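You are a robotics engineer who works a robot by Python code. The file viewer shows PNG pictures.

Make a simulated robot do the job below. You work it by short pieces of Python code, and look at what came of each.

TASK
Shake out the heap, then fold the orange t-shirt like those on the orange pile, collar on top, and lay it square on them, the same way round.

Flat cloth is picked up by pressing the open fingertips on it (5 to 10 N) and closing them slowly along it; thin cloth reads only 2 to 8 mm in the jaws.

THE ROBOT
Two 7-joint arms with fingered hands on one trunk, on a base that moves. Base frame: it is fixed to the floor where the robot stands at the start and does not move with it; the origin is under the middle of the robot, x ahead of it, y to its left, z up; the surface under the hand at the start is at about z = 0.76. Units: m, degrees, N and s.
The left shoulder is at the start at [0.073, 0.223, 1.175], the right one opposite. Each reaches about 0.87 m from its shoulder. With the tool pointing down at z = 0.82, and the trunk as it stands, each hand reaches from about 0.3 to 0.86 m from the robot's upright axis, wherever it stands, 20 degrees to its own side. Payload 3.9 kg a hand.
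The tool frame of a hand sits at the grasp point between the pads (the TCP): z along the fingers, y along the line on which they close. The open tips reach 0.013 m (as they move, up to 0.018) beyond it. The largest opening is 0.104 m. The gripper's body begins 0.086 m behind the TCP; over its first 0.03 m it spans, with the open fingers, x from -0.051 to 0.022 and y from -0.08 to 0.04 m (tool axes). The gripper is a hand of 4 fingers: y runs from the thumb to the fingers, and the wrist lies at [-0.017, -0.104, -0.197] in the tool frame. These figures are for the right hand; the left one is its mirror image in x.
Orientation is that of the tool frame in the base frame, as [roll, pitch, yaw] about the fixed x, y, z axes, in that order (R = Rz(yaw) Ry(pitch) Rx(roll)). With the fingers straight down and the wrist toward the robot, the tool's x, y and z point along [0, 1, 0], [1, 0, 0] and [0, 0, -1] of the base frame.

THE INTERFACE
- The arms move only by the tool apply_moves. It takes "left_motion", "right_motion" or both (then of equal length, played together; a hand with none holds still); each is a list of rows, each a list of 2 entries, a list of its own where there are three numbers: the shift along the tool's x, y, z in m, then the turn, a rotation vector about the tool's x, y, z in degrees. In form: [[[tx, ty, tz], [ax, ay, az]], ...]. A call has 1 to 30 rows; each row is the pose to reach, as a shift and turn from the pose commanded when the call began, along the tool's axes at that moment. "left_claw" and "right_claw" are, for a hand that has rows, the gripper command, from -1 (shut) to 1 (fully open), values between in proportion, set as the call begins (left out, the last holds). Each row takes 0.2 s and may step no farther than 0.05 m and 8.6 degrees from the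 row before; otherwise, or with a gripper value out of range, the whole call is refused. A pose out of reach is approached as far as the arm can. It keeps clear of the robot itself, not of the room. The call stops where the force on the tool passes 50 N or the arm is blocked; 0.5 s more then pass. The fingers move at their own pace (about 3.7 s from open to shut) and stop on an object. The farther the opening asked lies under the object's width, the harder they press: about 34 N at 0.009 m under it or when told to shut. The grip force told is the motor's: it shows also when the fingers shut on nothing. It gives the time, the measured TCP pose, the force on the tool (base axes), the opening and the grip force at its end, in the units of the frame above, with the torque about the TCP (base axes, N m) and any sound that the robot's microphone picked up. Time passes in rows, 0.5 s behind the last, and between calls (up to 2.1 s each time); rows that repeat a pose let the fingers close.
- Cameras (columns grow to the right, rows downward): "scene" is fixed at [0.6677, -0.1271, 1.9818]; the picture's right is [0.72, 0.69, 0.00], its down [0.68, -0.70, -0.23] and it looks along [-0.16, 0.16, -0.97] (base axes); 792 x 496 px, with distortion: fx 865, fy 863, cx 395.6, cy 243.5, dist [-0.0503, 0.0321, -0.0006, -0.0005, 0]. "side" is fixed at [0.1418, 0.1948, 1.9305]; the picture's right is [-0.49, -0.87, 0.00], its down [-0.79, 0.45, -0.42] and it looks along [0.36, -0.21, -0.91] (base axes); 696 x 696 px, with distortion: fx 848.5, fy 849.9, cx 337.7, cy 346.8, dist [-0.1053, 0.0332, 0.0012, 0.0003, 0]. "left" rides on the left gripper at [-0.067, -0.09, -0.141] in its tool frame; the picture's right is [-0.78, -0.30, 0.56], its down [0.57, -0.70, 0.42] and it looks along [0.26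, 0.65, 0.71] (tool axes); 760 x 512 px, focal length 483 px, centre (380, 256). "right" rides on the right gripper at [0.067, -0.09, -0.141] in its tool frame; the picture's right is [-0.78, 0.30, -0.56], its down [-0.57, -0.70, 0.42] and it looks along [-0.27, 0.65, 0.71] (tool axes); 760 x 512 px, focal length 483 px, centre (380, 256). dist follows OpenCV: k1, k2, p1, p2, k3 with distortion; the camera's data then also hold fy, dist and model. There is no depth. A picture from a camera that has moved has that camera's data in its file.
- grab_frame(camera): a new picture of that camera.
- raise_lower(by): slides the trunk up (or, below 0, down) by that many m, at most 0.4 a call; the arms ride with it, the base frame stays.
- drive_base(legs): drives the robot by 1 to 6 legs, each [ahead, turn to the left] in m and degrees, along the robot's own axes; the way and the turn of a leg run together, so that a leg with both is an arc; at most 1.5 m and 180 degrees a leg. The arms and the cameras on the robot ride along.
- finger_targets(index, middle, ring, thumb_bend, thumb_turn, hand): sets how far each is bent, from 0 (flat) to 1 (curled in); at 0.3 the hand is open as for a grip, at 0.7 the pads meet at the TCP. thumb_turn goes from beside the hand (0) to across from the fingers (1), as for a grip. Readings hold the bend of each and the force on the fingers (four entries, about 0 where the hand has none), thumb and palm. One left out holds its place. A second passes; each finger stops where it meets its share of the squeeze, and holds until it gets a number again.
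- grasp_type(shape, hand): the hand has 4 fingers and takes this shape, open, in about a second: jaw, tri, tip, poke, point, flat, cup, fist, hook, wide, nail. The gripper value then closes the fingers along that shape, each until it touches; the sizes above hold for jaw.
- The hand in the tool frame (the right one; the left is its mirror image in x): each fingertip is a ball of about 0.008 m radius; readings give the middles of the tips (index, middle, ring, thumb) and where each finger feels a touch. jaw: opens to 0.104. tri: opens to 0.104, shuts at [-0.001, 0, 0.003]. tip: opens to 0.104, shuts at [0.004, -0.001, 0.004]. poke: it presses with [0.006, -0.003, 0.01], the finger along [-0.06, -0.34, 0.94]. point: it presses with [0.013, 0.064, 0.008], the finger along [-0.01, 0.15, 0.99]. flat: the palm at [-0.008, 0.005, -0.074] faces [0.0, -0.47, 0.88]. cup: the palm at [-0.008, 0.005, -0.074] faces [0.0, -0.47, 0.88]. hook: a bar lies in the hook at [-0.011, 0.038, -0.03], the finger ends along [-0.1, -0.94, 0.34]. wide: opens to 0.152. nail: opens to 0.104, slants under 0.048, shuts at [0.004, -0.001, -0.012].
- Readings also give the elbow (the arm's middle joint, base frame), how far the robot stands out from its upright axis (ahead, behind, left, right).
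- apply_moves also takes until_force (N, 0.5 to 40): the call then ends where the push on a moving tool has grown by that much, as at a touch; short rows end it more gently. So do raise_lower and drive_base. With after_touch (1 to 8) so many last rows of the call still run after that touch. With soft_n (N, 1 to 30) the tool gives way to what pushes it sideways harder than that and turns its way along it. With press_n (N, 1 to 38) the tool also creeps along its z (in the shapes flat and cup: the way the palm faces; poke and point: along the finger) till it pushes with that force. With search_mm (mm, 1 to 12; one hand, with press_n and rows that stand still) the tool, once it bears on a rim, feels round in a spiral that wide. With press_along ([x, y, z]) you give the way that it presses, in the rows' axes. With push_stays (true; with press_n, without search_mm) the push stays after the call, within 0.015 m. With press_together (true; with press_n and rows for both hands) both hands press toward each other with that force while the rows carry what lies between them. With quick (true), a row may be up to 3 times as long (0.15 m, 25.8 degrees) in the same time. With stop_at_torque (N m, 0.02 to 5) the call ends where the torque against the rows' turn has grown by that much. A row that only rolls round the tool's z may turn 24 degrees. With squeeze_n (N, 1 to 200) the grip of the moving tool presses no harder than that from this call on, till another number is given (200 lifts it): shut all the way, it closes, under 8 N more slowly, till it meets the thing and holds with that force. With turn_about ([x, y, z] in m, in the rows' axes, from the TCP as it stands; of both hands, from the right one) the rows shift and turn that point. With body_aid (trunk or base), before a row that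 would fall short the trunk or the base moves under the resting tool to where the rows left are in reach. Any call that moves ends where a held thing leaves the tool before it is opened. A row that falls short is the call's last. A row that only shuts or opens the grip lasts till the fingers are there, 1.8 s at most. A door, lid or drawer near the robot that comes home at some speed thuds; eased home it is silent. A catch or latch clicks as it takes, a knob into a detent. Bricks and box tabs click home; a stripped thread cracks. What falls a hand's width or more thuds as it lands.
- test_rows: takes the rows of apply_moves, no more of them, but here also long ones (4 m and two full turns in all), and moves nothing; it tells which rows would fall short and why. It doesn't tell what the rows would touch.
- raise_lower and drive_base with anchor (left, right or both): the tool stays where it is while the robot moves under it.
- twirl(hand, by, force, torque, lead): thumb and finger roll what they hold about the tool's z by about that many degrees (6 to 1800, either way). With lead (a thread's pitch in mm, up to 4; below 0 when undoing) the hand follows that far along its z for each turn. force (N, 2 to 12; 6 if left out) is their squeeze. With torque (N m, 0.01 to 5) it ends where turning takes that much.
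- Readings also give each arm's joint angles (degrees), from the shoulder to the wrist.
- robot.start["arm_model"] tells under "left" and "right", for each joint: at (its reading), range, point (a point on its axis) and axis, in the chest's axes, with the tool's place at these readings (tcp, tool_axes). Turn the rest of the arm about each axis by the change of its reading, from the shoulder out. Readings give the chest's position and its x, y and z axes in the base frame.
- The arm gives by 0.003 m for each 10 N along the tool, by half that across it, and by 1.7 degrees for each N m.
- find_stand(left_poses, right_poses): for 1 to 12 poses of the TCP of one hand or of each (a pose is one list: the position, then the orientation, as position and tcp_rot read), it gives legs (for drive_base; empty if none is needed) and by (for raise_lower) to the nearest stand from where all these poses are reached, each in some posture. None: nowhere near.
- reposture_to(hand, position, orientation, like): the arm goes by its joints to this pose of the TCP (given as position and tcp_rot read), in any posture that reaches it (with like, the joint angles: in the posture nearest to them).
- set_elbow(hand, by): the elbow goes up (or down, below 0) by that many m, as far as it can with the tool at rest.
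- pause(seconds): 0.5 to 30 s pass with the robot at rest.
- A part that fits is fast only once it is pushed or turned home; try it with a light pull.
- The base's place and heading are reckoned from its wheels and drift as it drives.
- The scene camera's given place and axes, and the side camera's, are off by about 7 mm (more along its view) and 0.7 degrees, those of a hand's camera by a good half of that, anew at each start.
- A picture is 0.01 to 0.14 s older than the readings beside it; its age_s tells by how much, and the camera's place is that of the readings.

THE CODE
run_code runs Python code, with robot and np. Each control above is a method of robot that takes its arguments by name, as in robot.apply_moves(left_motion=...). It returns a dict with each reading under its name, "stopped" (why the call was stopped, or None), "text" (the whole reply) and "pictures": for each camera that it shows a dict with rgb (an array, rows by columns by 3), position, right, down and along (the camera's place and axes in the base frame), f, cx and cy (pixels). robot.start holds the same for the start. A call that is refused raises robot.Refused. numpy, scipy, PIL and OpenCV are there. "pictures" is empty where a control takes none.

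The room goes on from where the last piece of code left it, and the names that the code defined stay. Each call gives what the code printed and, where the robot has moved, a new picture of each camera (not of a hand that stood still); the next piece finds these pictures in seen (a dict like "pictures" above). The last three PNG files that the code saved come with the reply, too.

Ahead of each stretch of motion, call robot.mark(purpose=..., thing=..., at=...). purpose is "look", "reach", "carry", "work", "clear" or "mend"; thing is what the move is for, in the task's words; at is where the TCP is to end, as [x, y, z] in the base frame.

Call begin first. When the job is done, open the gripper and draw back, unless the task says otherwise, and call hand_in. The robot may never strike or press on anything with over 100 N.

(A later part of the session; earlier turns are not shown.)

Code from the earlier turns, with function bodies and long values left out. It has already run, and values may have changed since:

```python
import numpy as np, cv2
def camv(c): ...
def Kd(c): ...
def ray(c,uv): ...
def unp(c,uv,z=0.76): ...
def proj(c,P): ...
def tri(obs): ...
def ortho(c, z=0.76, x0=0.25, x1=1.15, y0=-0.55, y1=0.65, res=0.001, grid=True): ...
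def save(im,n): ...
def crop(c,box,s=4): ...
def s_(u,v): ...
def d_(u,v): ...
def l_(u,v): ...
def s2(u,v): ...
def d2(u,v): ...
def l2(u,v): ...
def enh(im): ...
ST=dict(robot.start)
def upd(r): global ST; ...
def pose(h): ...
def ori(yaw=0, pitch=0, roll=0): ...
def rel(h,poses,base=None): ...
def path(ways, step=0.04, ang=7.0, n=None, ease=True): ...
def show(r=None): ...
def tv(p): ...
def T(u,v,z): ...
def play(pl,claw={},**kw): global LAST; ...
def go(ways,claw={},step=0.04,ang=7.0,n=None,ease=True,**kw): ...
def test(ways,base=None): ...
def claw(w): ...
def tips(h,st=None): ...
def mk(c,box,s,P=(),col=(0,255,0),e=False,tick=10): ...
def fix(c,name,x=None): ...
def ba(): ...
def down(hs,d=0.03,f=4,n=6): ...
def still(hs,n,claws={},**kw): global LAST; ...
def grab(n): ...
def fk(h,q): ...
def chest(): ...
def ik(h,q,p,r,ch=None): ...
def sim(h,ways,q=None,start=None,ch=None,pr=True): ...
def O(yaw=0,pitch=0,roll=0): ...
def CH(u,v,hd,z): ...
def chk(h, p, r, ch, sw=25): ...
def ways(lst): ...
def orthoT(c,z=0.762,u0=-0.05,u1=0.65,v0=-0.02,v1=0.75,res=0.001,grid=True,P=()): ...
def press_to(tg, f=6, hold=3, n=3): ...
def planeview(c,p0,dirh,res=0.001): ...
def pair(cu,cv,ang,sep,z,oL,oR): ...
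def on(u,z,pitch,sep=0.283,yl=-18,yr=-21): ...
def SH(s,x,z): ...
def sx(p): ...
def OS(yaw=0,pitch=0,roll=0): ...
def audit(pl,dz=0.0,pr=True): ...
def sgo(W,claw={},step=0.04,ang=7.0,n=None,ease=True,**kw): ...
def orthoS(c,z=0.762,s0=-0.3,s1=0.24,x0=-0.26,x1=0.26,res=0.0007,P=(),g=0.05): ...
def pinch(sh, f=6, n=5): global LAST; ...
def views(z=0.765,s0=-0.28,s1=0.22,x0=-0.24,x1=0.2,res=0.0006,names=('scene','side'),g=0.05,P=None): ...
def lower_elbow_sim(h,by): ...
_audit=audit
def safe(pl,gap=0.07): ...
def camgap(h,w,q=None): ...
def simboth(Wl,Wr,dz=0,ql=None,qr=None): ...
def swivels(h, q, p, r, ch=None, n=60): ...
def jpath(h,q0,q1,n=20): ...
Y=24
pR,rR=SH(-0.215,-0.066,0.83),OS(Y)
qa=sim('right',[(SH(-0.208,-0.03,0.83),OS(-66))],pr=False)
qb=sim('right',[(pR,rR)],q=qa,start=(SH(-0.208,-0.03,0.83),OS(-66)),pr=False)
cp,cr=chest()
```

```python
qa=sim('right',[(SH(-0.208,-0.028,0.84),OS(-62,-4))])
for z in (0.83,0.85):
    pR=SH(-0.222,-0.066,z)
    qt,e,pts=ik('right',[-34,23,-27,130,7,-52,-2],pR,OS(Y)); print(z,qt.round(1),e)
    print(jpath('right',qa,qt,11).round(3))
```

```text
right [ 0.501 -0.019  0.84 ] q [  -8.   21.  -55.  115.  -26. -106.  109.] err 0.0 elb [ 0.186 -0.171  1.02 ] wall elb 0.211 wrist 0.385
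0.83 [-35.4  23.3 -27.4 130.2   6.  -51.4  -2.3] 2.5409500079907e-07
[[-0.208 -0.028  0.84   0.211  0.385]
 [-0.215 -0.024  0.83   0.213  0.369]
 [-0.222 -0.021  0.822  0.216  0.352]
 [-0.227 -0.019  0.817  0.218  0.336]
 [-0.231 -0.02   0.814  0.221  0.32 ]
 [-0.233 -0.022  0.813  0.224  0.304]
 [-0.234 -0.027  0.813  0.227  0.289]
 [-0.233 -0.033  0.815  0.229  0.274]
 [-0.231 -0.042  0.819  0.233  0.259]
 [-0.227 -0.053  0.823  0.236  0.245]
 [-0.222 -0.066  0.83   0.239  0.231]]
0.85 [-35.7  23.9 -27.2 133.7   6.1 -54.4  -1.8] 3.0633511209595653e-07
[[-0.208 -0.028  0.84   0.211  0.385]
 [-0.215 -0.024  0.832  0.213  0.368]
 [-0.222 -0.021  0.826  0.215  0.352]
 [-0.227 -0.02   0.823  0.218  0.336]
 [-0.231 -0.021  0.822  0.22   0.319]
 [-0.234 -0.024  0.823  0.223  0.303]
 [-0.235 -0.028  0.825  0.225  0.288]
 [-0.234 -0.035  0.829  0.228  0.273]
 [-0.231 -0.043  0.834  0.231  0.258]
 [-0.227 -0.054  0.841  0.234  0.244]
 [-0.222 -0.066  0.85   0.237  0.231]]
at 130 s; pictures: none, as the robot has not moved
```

```python
robot.mark(purpose='clear',thing='folded right side of the orange t-shirt',at=list(SH(-0.208,-0.028,0.84)))
R_=[(SH(-0.21,-0.04+0.002*i,0.792),OS(-70)) for i in range(1,6)]+[(SH(-0.209,-0.029,0.805),OS(-68,-1)),(SH(-0.208,-0.028,0.824),OS(-65,-3)),(SH(-0.208,-0.028,0.84),OS(-62,-4))]
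L_=path({'left':[(SH(-0.15,0.235,0.86),OS(-26))]},n=8)['left']
pl={'right':R_,'left':L_}
if safe(pl):
    r=play(pl,claw={'right':claw(0.034),'left':claw(0.034)}); show(r)
    if not r['stopped']:
        pR=SH(-0.222,-0.066,0.84); qt,e,pts=ik('right',[-34,23,-27,130,7,-52,-2],pR,OS(Y))
        robot.mark(purpose='reach',thing='hem corners of the orange t-shirt',at=list(SH(-0.22,-0.066,0.78)))
        r=upd(robot.reposture_to(hand='right',position=[float(v) for v in pR],orientation=[float(v) for v in OS(Y).as_euler('xyz',degrees=True)],like=[float(v) for v in qt])); show(r)
        save(views(0.77,-0.29,-0.11,-0.12,0.12,0.0004,('scene','right','left'),0.02),'o.png')
```

```text
right rows 8 margins [ 58.  40.  91.  29. 135.   9.  53.] err 0.0 elbow-wall 0.211 wrist-wall 0.385 elbow z 1.015 end q [  -8.   21.  -55.  115.  -26. -106.  109.]
left rows 8 margins [ 61.  69.  97.  14. 121.  64. 124.] err 0.0 elbow-wall 0.93 wrist-wall 0.624 elbow z 1.118 end q [ -5.  56. -50. 129.   1. -51.  48.]
arm gap 0.072
t 132.5 stopped None
  left [0.5697, 0.2423, 0.8599] [-179.9, -0.3, 62.4] F [0.0, -0.2, 0.5] w 0.0342 g 0.1 elb [0.277, 0.577, 1.1159] q [-5.3, 55.8, -50.0, 129.2, 0.7, -52.0, 48.3] wall 0.929
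  right [0.5003, -0.0189, 0.8397] [-175.9, 0.0, 25.7] F [0.1, 0.0, -0.1] w 0.035 g 0.2 elb [0.1859, -0.171, 1.0201] q [-7.9, 21.1, -55.1, 115.5, -25.3, -106.2, 109.1] wall 0.211
t 135.0 stopped None
  left [0.5698, 0.2423, 0.86] [-179.9, -0.3, 62.4] F [0.2, 0.4, 0.5] w 0.0342 g 0.1 elb [0.277, 0.577, 1.1159] q [-5.3, 55.8, -50.0, 129.2, 0.6, -51.9, 48.3] wall 0.929
  right [0.4857, -0.0561, 0.8397] [-180.0, 0.1, 111.8] F [0.1, 0.1, 0.0] w 0.035 g 0.0 elb [0.0539, -0.1729, 1.0699] q [-35.4, 24.5, -27.6, 131.9, 5.8, -52.5, -1.0] wall 0.233
at 135 s; pictures: scene, right, left, side, o.png
```

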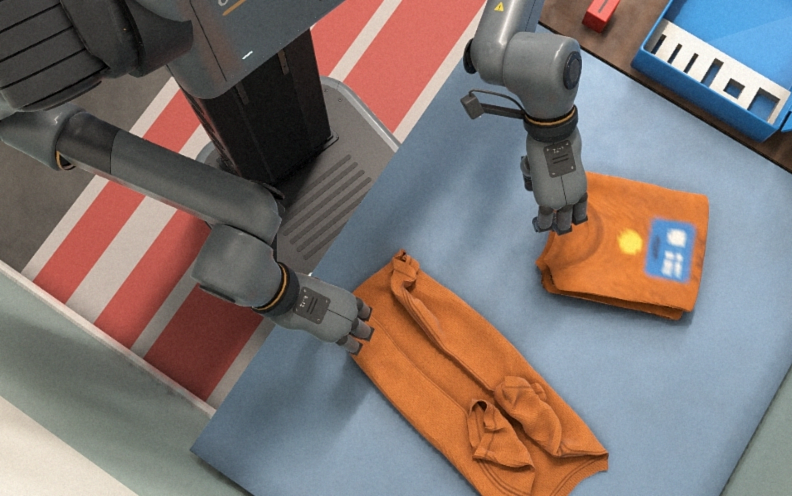

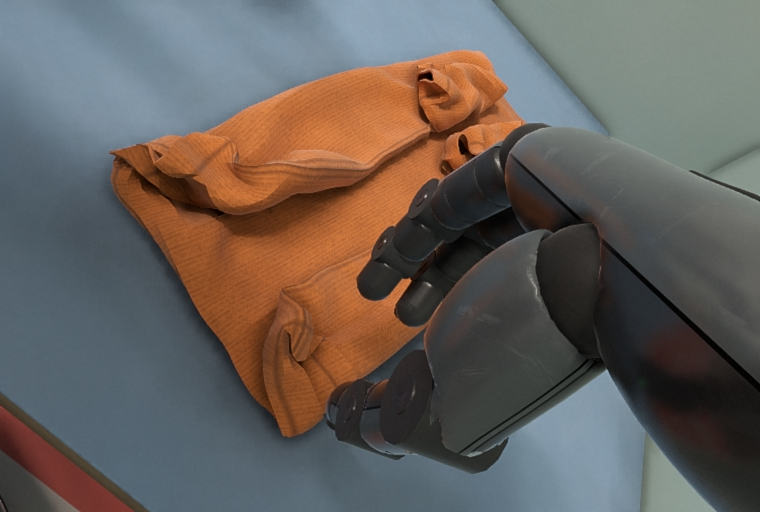

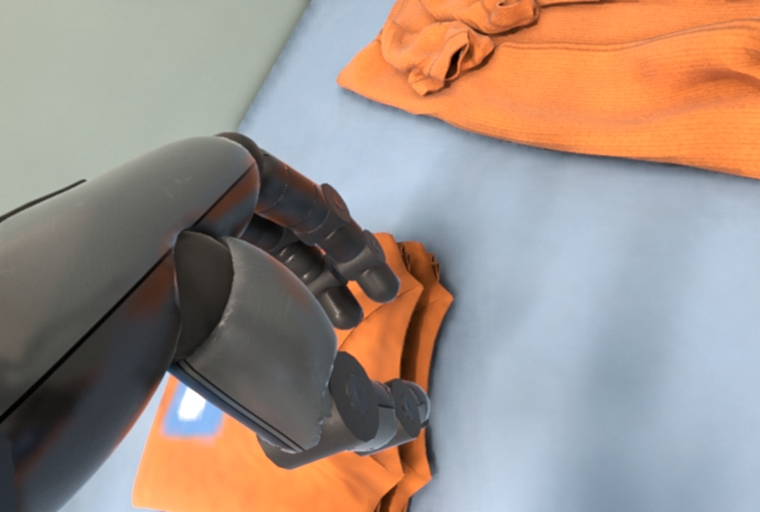

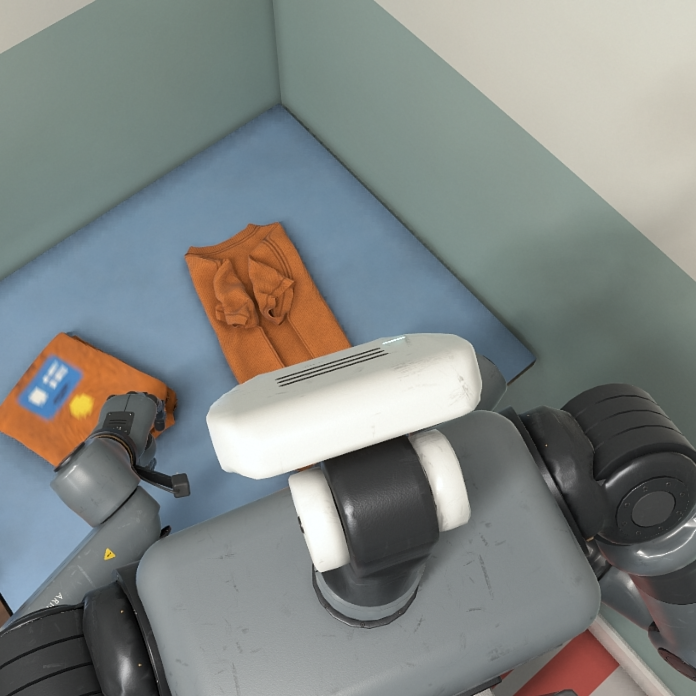

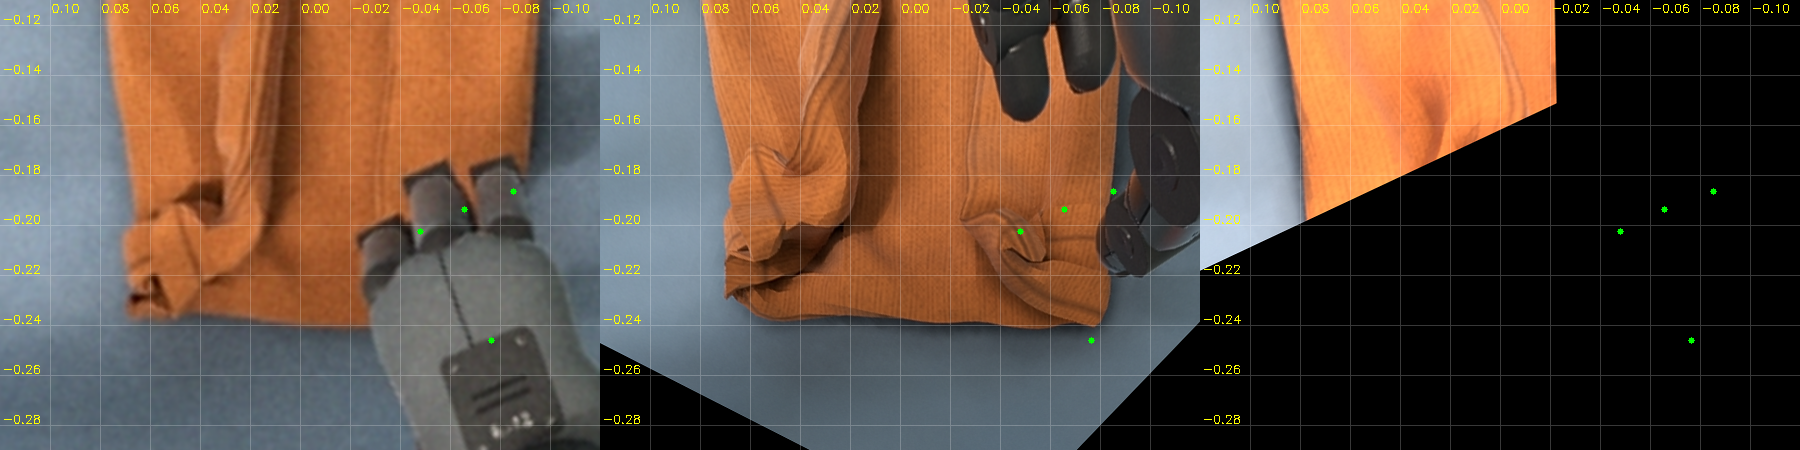

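```python
def sgo(W,claw={},step=0.04,ang=7.0,n=None,ease=True,gap=0.07,**kw):
    pl=path(W,step,ang,n,ease)
    if not safe(pl,gap): raise RuntimeError('not safe')
    r=play(pl,claw,**kw); show(r); return r
r=sgo({'left':[(SH(-0.205,0.125,0.847),OS(-28)),(SH(-0.221,0.068,0.838),OS(-29))]},gap=0.02)
save(views(0.775,-0.29,-0.11,-0.12,0.12,0.0004,('scene','right','left'),0.02),'o.png')
```

```text
left rows 6 margins [ 61.  51.  78.  15. 144.  49. 121.] err 0.0 elbow-wall 0.818 wrist-wall 0.48 elbow z 1.031 end q [ -2.  28. -69. 118. -20. -66.  51.]
arm gap 0.044
t 136.6 stopped None
  left [0.4901, 0.0777, 0.8388] [-179.9, -0.2, 59.0] F [0.0, 0.0, 0.0] w 0.0346 g 0.0 elb [0.2722, 0.4632, 1.0301] q [-1.8, 28.2, -69.1, 118.3, -20.0, -66.2, 51.2] wall 0.818
  right [0.4855, -0.056, 0.8395] [-179.9, 0.0, 111.7] F [0.3, 0.1, 0.0] w 0.035 g 0.1 elb [0.0541, -0.1729, 1.0691] q [-35.3, 24.5, -27.7, 132.0, 5.7, -52.7, -0.8] wall 0.233
at 137 s; pictures: scene, left, side, o.png
```

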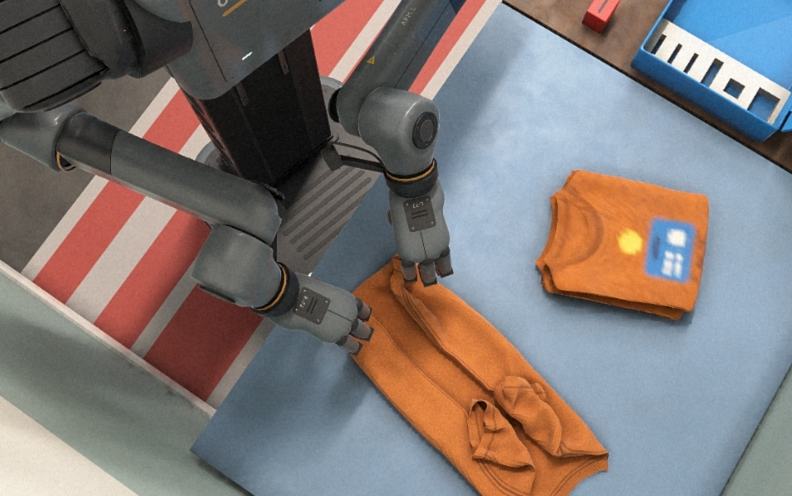

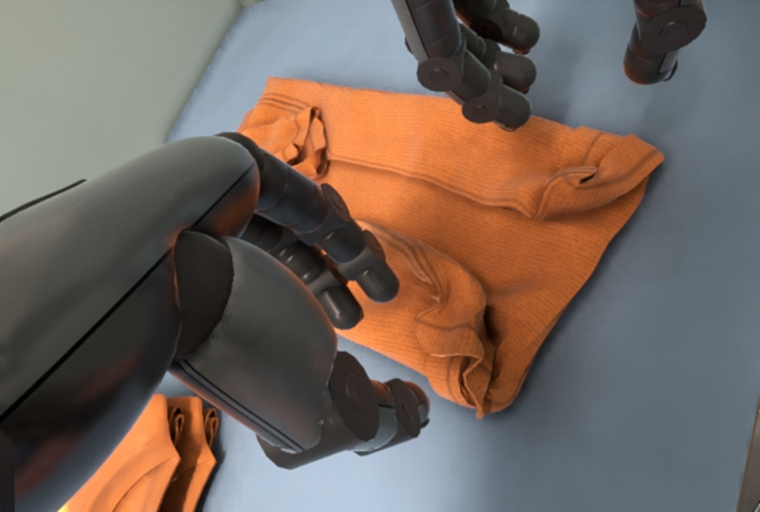

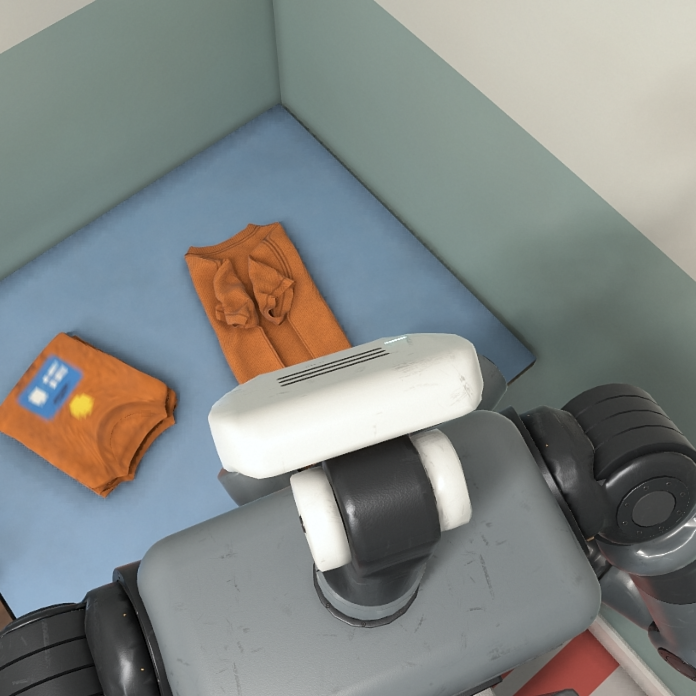

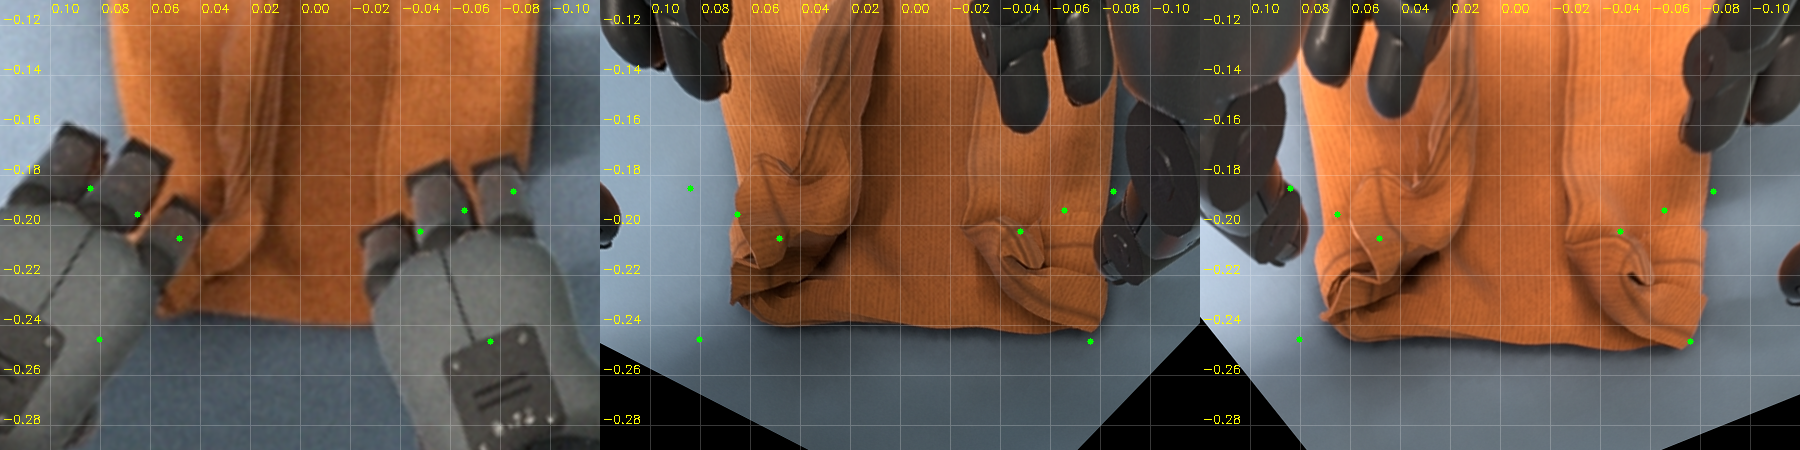

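```python
r=sgo({'left':[(SH(-0.225,0.062,0.81),OS(-27)),(SH(-0.225,0.062,0.778),OS(-27))],'right':[(SH(-0.223,-0.067,0.812),OS(26)),(SH(-0.223,-0.067,0.783),OS(26))]},n=4,ease=False,gap=0.01)
r=still(['left','right'],5,press_n=6); show(r)
if min(ST['left_contact_force'][2],ST['right_contact_force'][2])<4: r=still(['left','right'],2,press_n=6); show(r)
r=pinch({'left':0.014,'right':0.014},n=6)
print(sx(ST['left_position']),sx(ST['right_position']),ST['left_fingertips'],ST['right_fingertips'])
```

```text
left rows 4 margins [ 63.  48.  77.  29. 139.  51. 114.] err 0.0 elbow-wall 0.806 wrist-wall 0.473 elbow z 1.024 end q [ -3.  25. -70. 106. -25. -58.  58.]
right rows 4 margins [ 31.  47. 119.  14. 156.  65. 168.] err 0.0 elbow-wall 0.227 wrist-wall 0.227 elbow z 1.063 end q [-33.  24. -28. 122.   8. -44.  -4.]
arm gap 0.039
t 137.8 stopped None
  left [0.4871, 0.0722, 0.7783] [179.8, 0.2, 60.7] F [-0.1, -0.1, 2.0] w 0.0346 g 0.0 elb [0.2661, 0.451, 1.025] q [-2.7, 25.6, -70.0, 106.2, -24.9, -57.5, 57.7] wall 0.807
  right [0.4847, -0.0574, 0.783] [-179.9, 0.0, 114.2] F [0.2, 0.0, 0.3] w 0.035 g 0.0 elb [0.0638, -0.1768, 1.0638] q [-33.1, 24.9, -28.5, 121.9, 8.3, -44.4, -3.7] wall 0.227
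t 139.4 stopped None
  left [0.488, 0.0717, 0.7761] [179.5, 0.4, 60.7] F [-0.6, 0.2, 5.1] w 0.0338 g 0.0 elb [0.2661, 0.451, 1.025] q [-2.8, 25.6, -69.9, 105.6, -25.1, -56.6, 58.1] wall 0.807
  right [0.485, -0.0568, 0.777] [179.6, 0.1, 114.1] F [0.1, -0.2, 4.7] w 0.0342 g 0.1 elb [0.0649, -0.1761, 1.0629] q [-33.0, 24.6, -28.6, 120.6, 8.1, -42.9, -3.9] wall 0.228
t 141.5 stopped None
  left [0.4996, 0.0648, 0.776] [179.6, 0.4, 60.7] F [0.0, -0.4, 5.8] w 0.0 g 34.9 elb [0.274, 0.4421, 1.022] q [-1.2, 24.0, -69.2, 104.0, -23.5, -56.9, 57.2] wall 0.797
  right [0.4974, -0.0507, 0.7769] [179.7, 0.1, 114.2] F [-0.6, 0.2, 6.0] w 0.0 g 34.1 elb [0.076, -0.172, 1.0552] q [-30.6, 23.3, -29.1, 119.3, 7.6, -44.3, -3.4] wall 0.23
[-0.2124047  0.0552956] [-0.21037088 -0.06020744] [[-0.0063, 0.0038, 0.0044], [0.0112, -0.0007, 0.0019], [0.0294, 0.0003, -0.0001], [0.0026, -0.0062, 0.0026]] [[0.0066, 0.0036, 0.0042], [-0.0102, 0.0057, 0.0034], [-0.0295, -0.0007, -0.0001], [-0.0017, -0.0115, 0.003]]
at 142 s; pictures: scene, right, left, side
```

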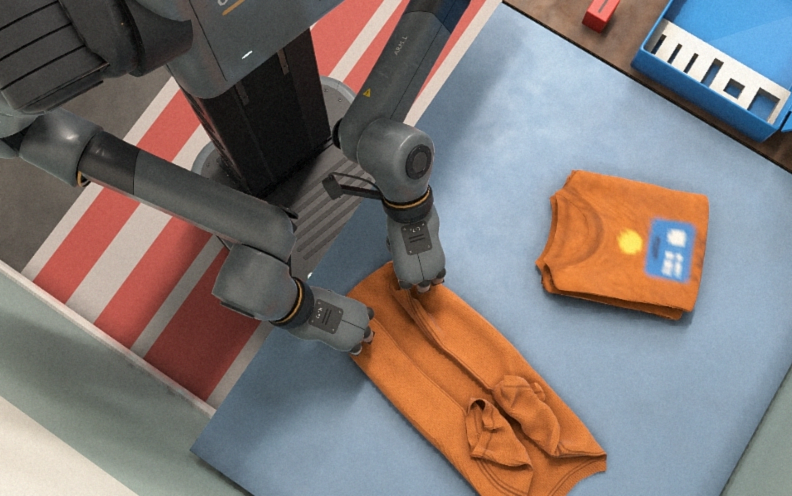

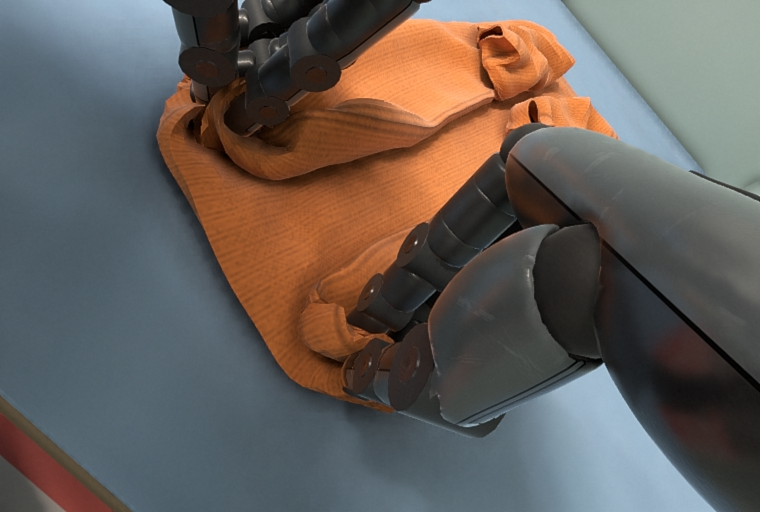

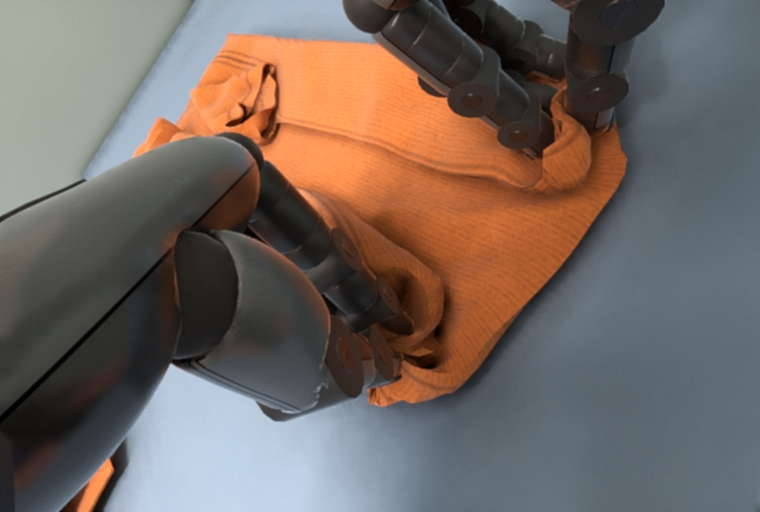

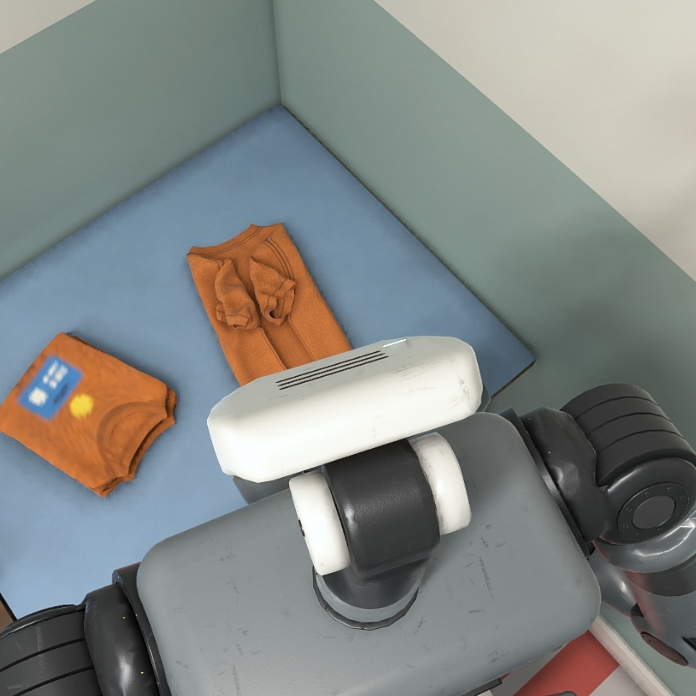

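```python
robot.mark(purpose='work',thing='the orange t-shirt: fold the hem up to the shoulders',at=list(SH(0.085,-0.062,0.81)))
r=sgo({'left':[(SH(-0.19,0.057,0.822),OS(-27))],'right':[(SH(-0.188,-0.062,0.826),OS(26))]},n=4,ease=False,gap=0.0)
```

```text
left rows 4 margins [ 65.  47.  78.  33. 142.  51. 116.] err 0.0 elbow-wall 0.795 wrist-wall 0.46 elbow z 1.023 end q [  2.  24. -67. 111. -17. -64.  52.]
right rows 4 margins [ 36.  47. 118.  18. 154.  62. 169.] err 0.0 elbow-wall 0.218 wrist-wall 0.224 elbow z 1.05 end q [-27.  24. -28. 126.  10. -53.  -2.]
arm gap 0.029
t 143.2 stopped None
  left [0.522, 0.0657, 0.8199] [-179.6, 0.1, 60.7] F [-0.1, -0.1, 0.4] w 0.0 g 33.9 elb [0.2891, 0.4432, 1.0231] q [1.4, 24.2, -66.7, 111.0, -17.1, -64.1, 51.5] wall 0.795
  right [0.5199, -0.0544, 0.8235] [-180.0, 0.0, 113.7] F [0.0, 0.4, 0.1] w 0.0 g 34.4 elb [0.091, -0.1819, 1.0511] q [-27.5, 24.5, -27.7, 125.7, 9.5, -53.0, -1.3] wall 0.217
at 143 s; pictures: scene, right, left, side
```

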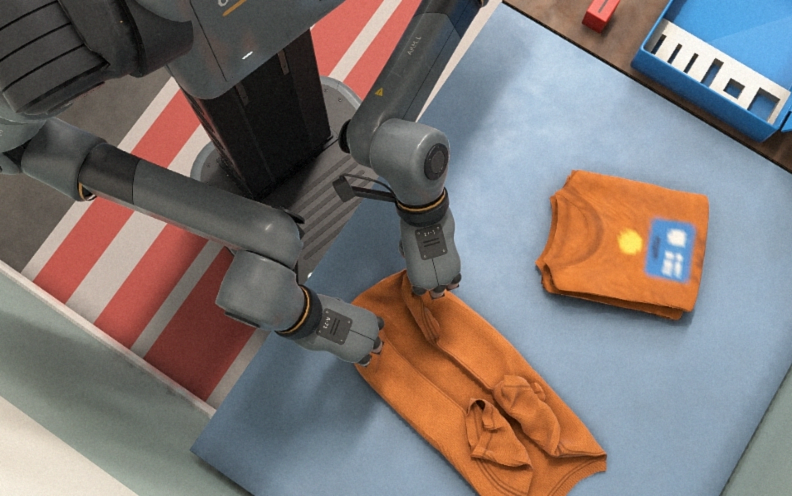

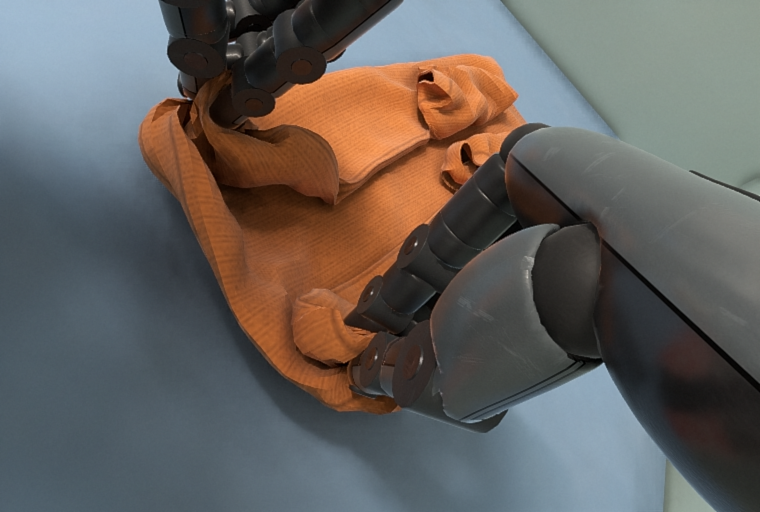

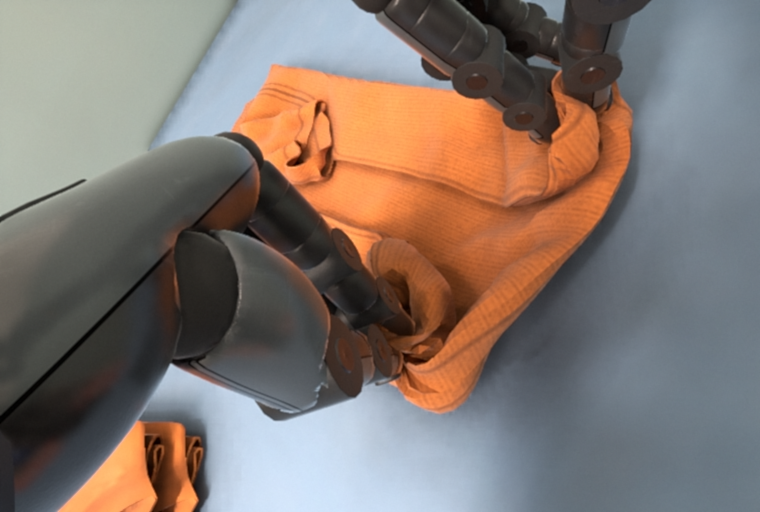

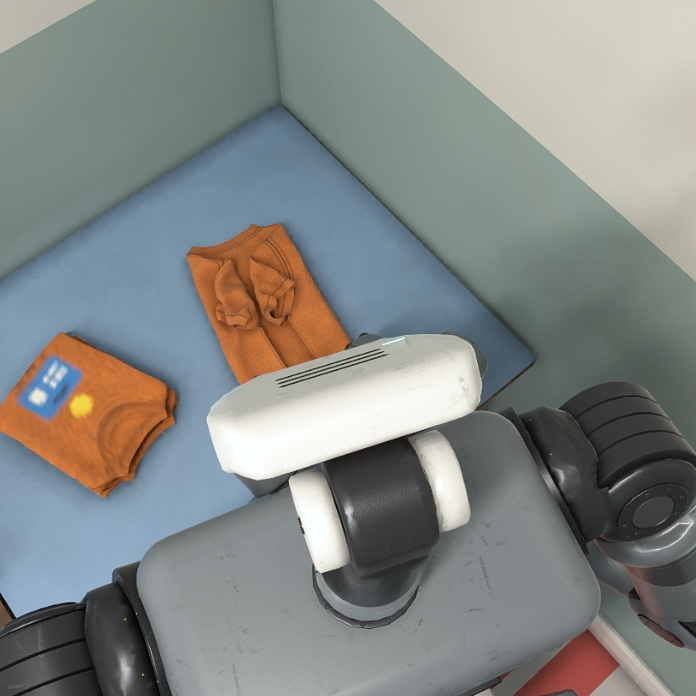

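```python
def two(s,z,pitch=0,xl=0.057,xr=-0.065): return (SH(s,xl,z),OS(-27,pitch)),(SH(s+0.002,xr,z+0.006),OS(26,pitch))
W=ways([two(-0.15,0.865),two(-0.085,0.895),two(-0.02,0.895,-2),two(0.04,0.865,-4),two(0.085,0.815,-6)])
r=sgo(W,step=0.028,ang=5,gap=0.0)
save(views(0.77,-0.12,0.22,-0.14,0.14,0.0005,('scene','side'),0.02),'o.png')
```

```text
left rows 14 margins [ 68.  32.  81.  29. 142.  43. 122.] err 0.0 elbow-wall 0.65 wrist-wall 0.386 elbow z 1.024 end q [ 39.   9. -51.  61.  22. -52.  29.]
right rows 14 margins [ 40.  39. 120.  16. 136.  44. 167.] err 0.0 elbow-wall 0.172 wrist-wall 0.165 elbow z 1.026 end q [ 27.  16. -25.  71.  28. -58.  -5.]
arm gap 0.019
t 146.6 stopped None
  left [0.7974, 0.0566, 0.8156] [-174.4, -0.4, 60.9] F [0.1, 0.1, 0.7] w 0.0 g 34.3 elb [0.474, 0.3372, 1.092] q [40.9, 11.0, -54.7, 61.8, 23.4, -51.4, 32.6] wall 0.656
  right [0.7946, -0.0659, 0.8202] [-174.0, -0.1, 114.1] F [-0.1, 0.4, -0.1] w 0.0 g 33.9 elb [0.3799, -0.1621, 1.0619] q [27.4, 16.0, -25.4, 71.0, 28.7, -58.1, -4.9] wall 0.183
at 147 s; pictures: scene, right, left, side, o.png
```

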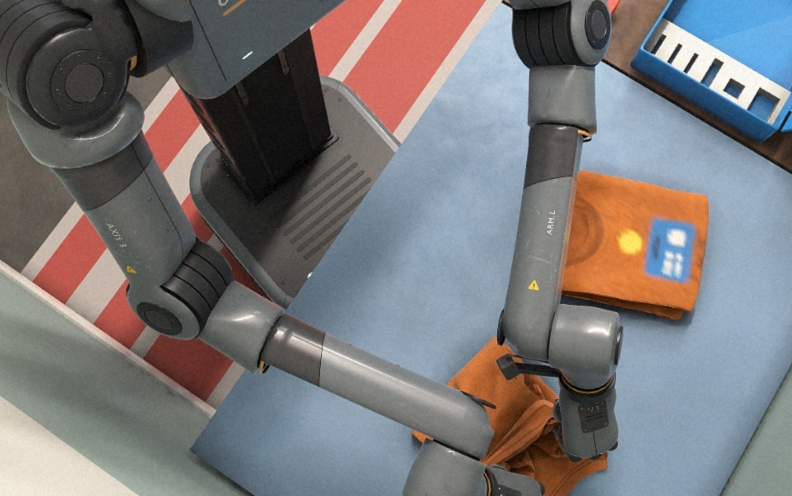

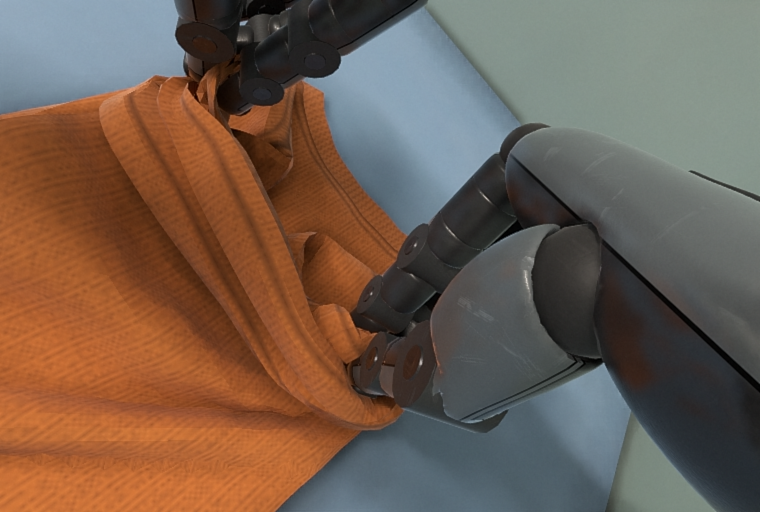

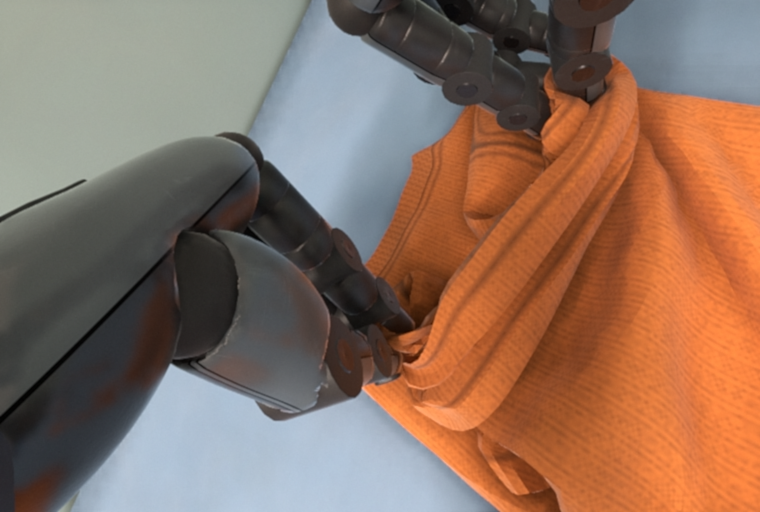

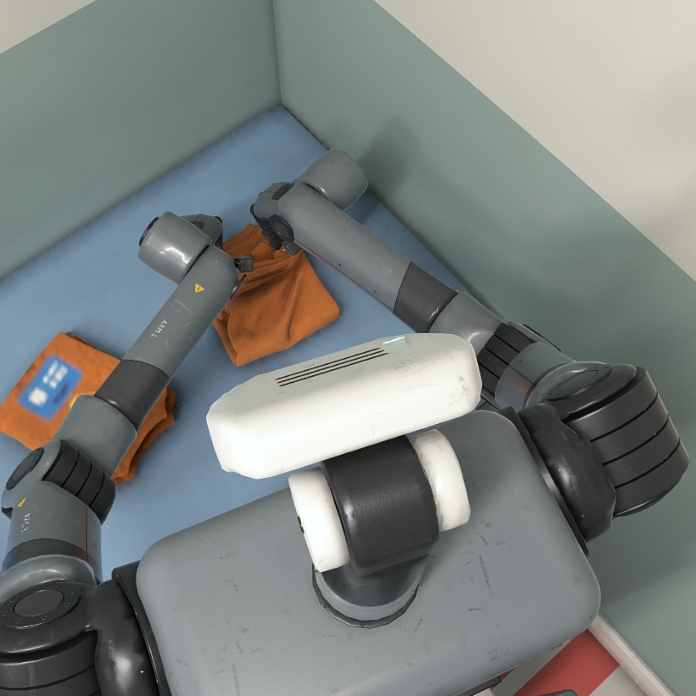

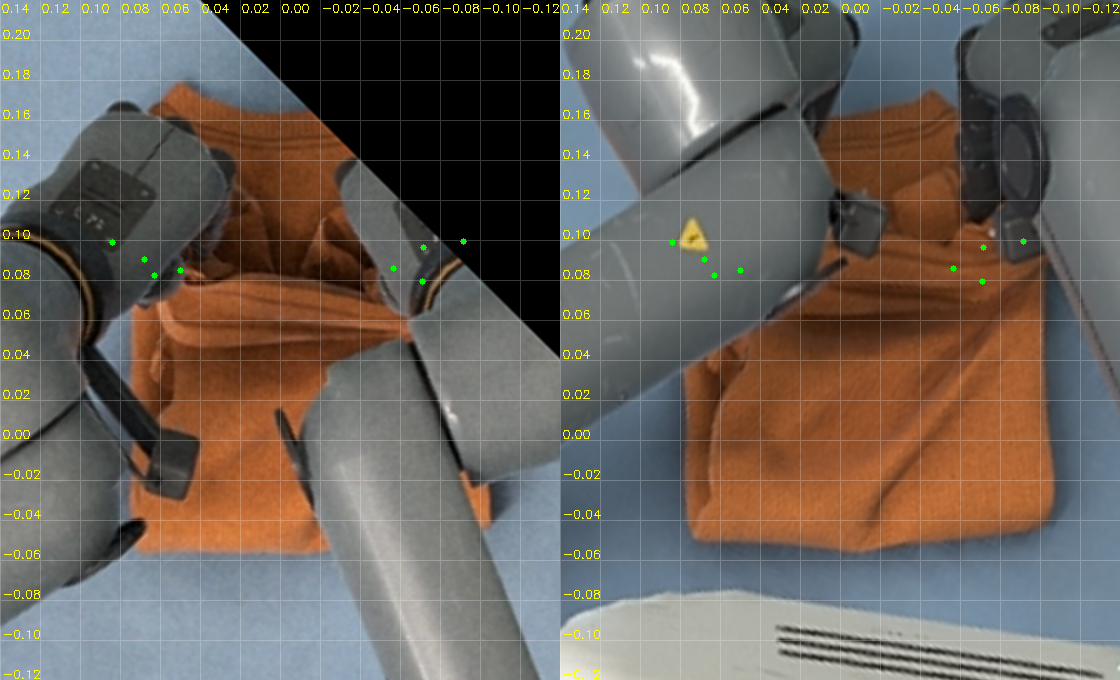

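```python
r=sgo({'left':[(SH(0.104,0.057,0.808),OS(-27,-6))],'right':[(SH(0.098,-0.065,0.813),OS(26,-6))]},n=3,ease=False,gap=0.0)
robot.mark(purpose='clear',thing='hem of the orange t-shirt',at=list(SH(0.10,-0.075,0.865)))
pl={'left':[(SH(0.104+0.0024*i,0.057+0.0004*i,0.808),OS(-27,-6+0.6*i)) for i in range(1,6)]+[(SH(0.117,0.061,0.823),OS(-27,-2)),(SH(0.116,0.064,0.845),OS(-27,0)),(SH(0.11,0.067,0.862),OS(-26,0))],
    'right':[(SH(0.098+0.0024*i,-0.065-0.0004*i,0.813),OS(26,-6+0.6*i)) for i in range(1,6)]+[(SH(0.111,-0.069,0.828),OS(25,-2)),(SH(0.11,-0.072,0.85),OS(24,0)),(SH(0.104,-0.075,0.867),OS(23,0))]}
if safe(pl,0.0):
    r=play(pl,claw={'left':claw(0.026),'right':claw(0.026)}); show(r)
    save(views(0.77,-0.12,0.22,-0.14,0.14,0.0005,('scene','side'),0.02),'o.png')
```

```text
left rows 3 margins [108.  31.  92.  51. 137.  65. 140.] err 0.0 elbow-wall 0.635 wrist-wall 0.382 elbow z 1.095 end q [ 45.   8. -55.  53.  27. -48.  30.]
right rows 3 margins [ 94.  38. 121.  64. 135.  58. 166.] err 0.0001 elbow-wall 0.185 wrist-wall 0.163 elbow z 1.063 end q [ 30.  15. -26.  66.  29. -56.  -6.]
arm gap 0.019
t 147.9 stopped None
  left [0.8154, 0.0554, 0.8075] [-173.8, 0.0, 60.9] F [0.1, 0.0, 0.2] w 0.0 g 34.2 elb [0.4832, 0.3169, 1.103] q [44.6, 8.0, -54.6, 52.9, 27.2, -48.1, 29.6] wall 0.635
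  right [0.8051, -0.066, 0.8124] [-174.0, -0.2, 114.1] F [-0.5, 0.2, 0.4] w 0.0 g 33.9 elb [0.391, -0.156, 1.068] q [29.8, 15.1, -25.7, 66.1, 29.7, -56.0, -5.9] wall 0.187
left rows 8 margins [106.  31.  92.  50. 137.  63. 138.] err 0.0 elbow-wall 0.636 wrist-wall 0.383 elbow z 1.095 end q [ 40.  15. -52.  69.  21. -52.  34.]
right rows 8 margins [ 92.  38. 121.  63. 133.  57. 165.] err 0.0 elbow-wall 0.174 wrist-wall 0.152 elbow z 1.06 end q [ 26.  18. -22.  79.  27. -58.  -2.]
arm gap 0.021
t 150.2 stopped None
  left [0.8228, 0.0645, 0.8624] [179.8, 0.3, 62.2] F [-0.1, 0.0, 0.2] w 0.027 g 0.1 elb [0.4761, 0.357, 1.0941] q [40.1, 14.8, -51.1, 69.1, 20.9, -51.8, 33.7] wall 0.675
  right [0.8115, -0.0772, 0.8678] [-179.8, 0.2, 110.4] F [-0.1, 0.5, 0.0] w 0.0258 g 0.1 elb [0.3721, -0.1719, 1.0599] q [25.8, 17.6, -22.3, 78.5, 26.5, -58.6, -1.2] wall 0.175
at 150 s; pictures: scene, right, left, side, o.png
```

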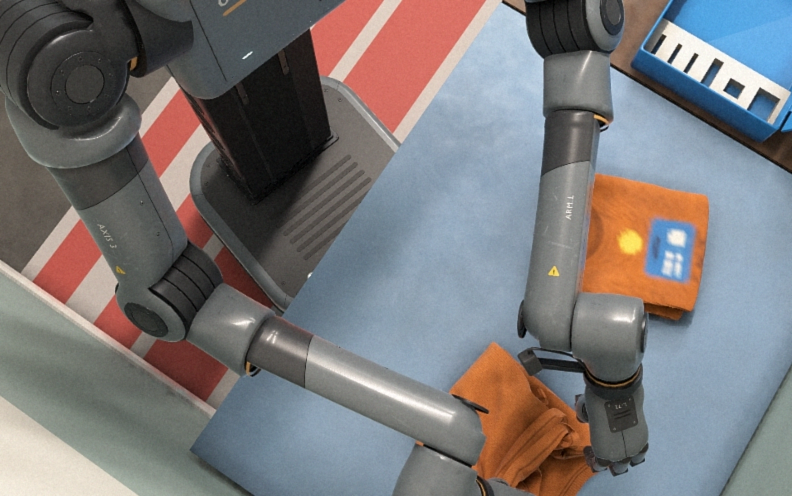

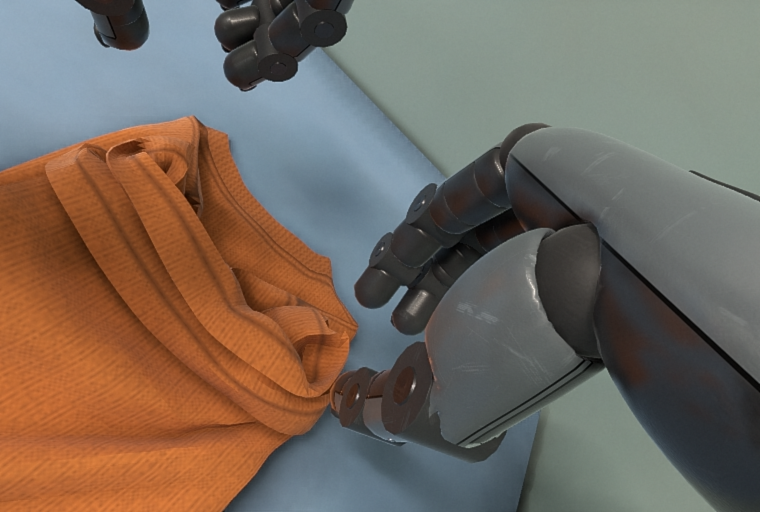

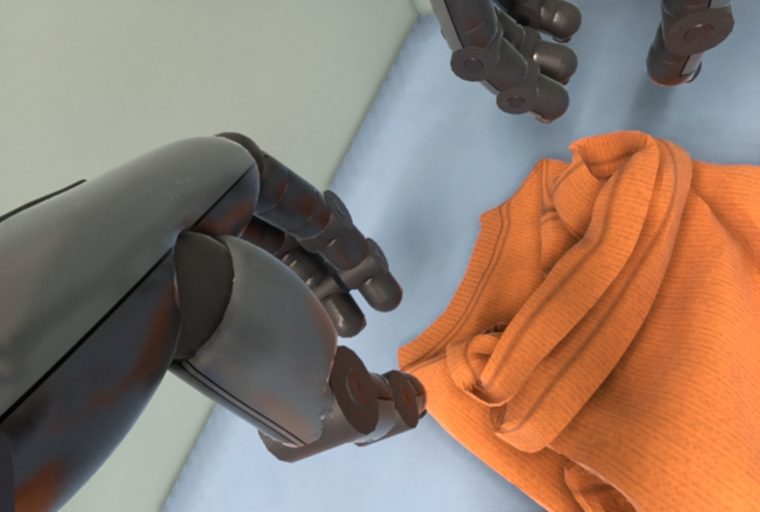

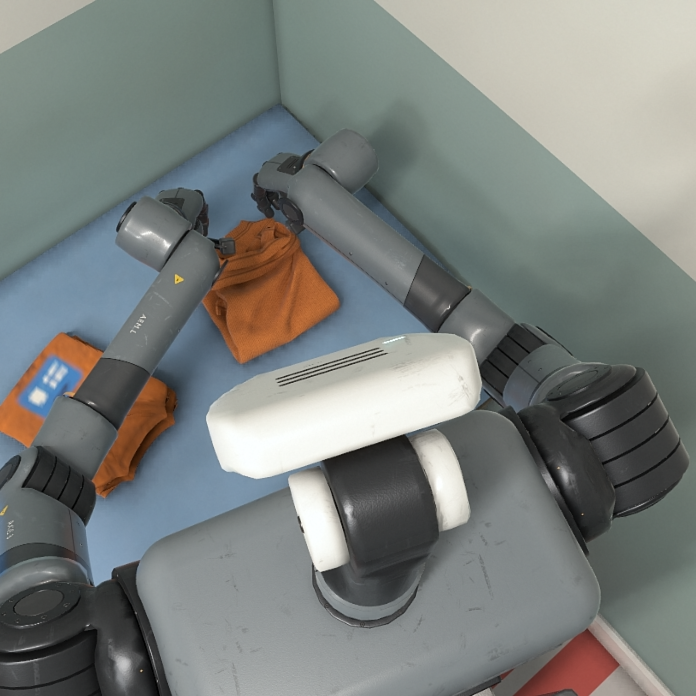

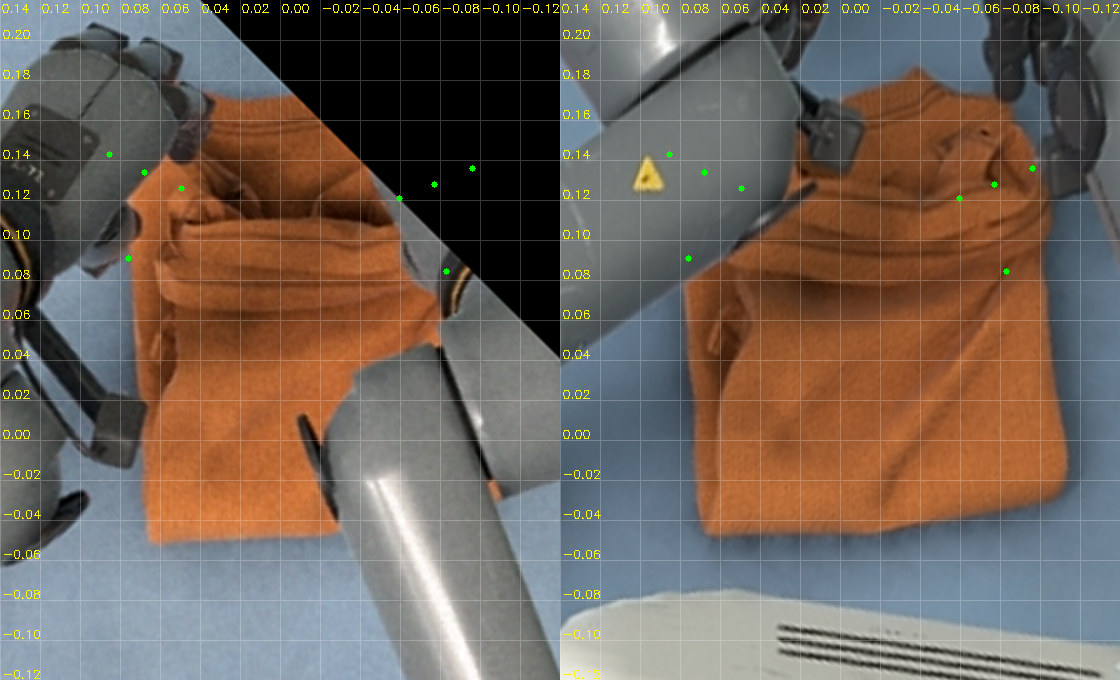

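```python
print(pose('left'), pose('right'))
```

```text
(array([0.8228, 0.0645, 0.8624]), Rotation.from_matrix(array([[ 4.66380247e-01,  8.84584110e-01,  6.45795130e-04],
                            [ 8.84568850e-01, -4.66367632e-01, -6.25959896e-03],
                            [-5.23596383e-03,  3.49060357e-03, -9.99980200e-01]]))) (array([ 0.8115, -0.0772,  0.8678]), Rotation.from_matrix(array([[-0.34856992,  0.93728053, -0.00205499],
                            [ 0.93727628,  0.3485585 , -0.00448845],
                            [-0.00349065, -0.00349063, -0.99998782]])))
at 150 s; pictures: none, as the robot has not moved
```

```python
for n in ['scene','side','left','right']:
    c=grab(n); globals()['c_'+n]=c
from PIL import Image
save(c_scene['rgb'],'a_scene.png'); save(c_side['rgb'],'a_side.png'); save(np.hstack([c_left['rgb'],c_right['rgb']]),'a_hands.png')
print(ST.keys())
```

```text
dict_keys(['stopped', 'text', 'time_s', 'left_position', 'left_tcp_rot', 'left_contact_force', 'left_wrist_torque', 'left_gripper_width', 'left_gripper_force', 'left_shape', 'left_bend', 'left_finger forces', 'left_fingertips', 'left_joint angles', 'left_elbow', 'right_position', 'right_tcp_rot', 'right_contact_force', 'right_wrist_torque', 'right_gripper_width', 'right_gripper_force', 'right_shape', 'right_bend', 'right_finger forces', 'right_fingertips', 'right_joint angles', 'right_elbow', 'trunk travel left (down, up)', 'robot x, y, heading', 'stands out', 'chest position', 'chest axes', 'pictures', 'arm_model', "left joints allow a turn about the tool's z of", "right joints allow a turn about the tool's z of", 'stopped in row 5 (left hand)', 'left_mean force', 'right_mean force', 'right_touch', 'the right forearm leant on something, up to 37 N', 'stops so far', 'stopped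 in row 1 (right hand)', 'the right forearm leant on something, up to 8 N', 'the right forearm leant on something, up to 26 N', 'stopped in row 6 (right hand)'])
at 150 s; pictures: a_scene.png, a_side.png, a_hands.png
```

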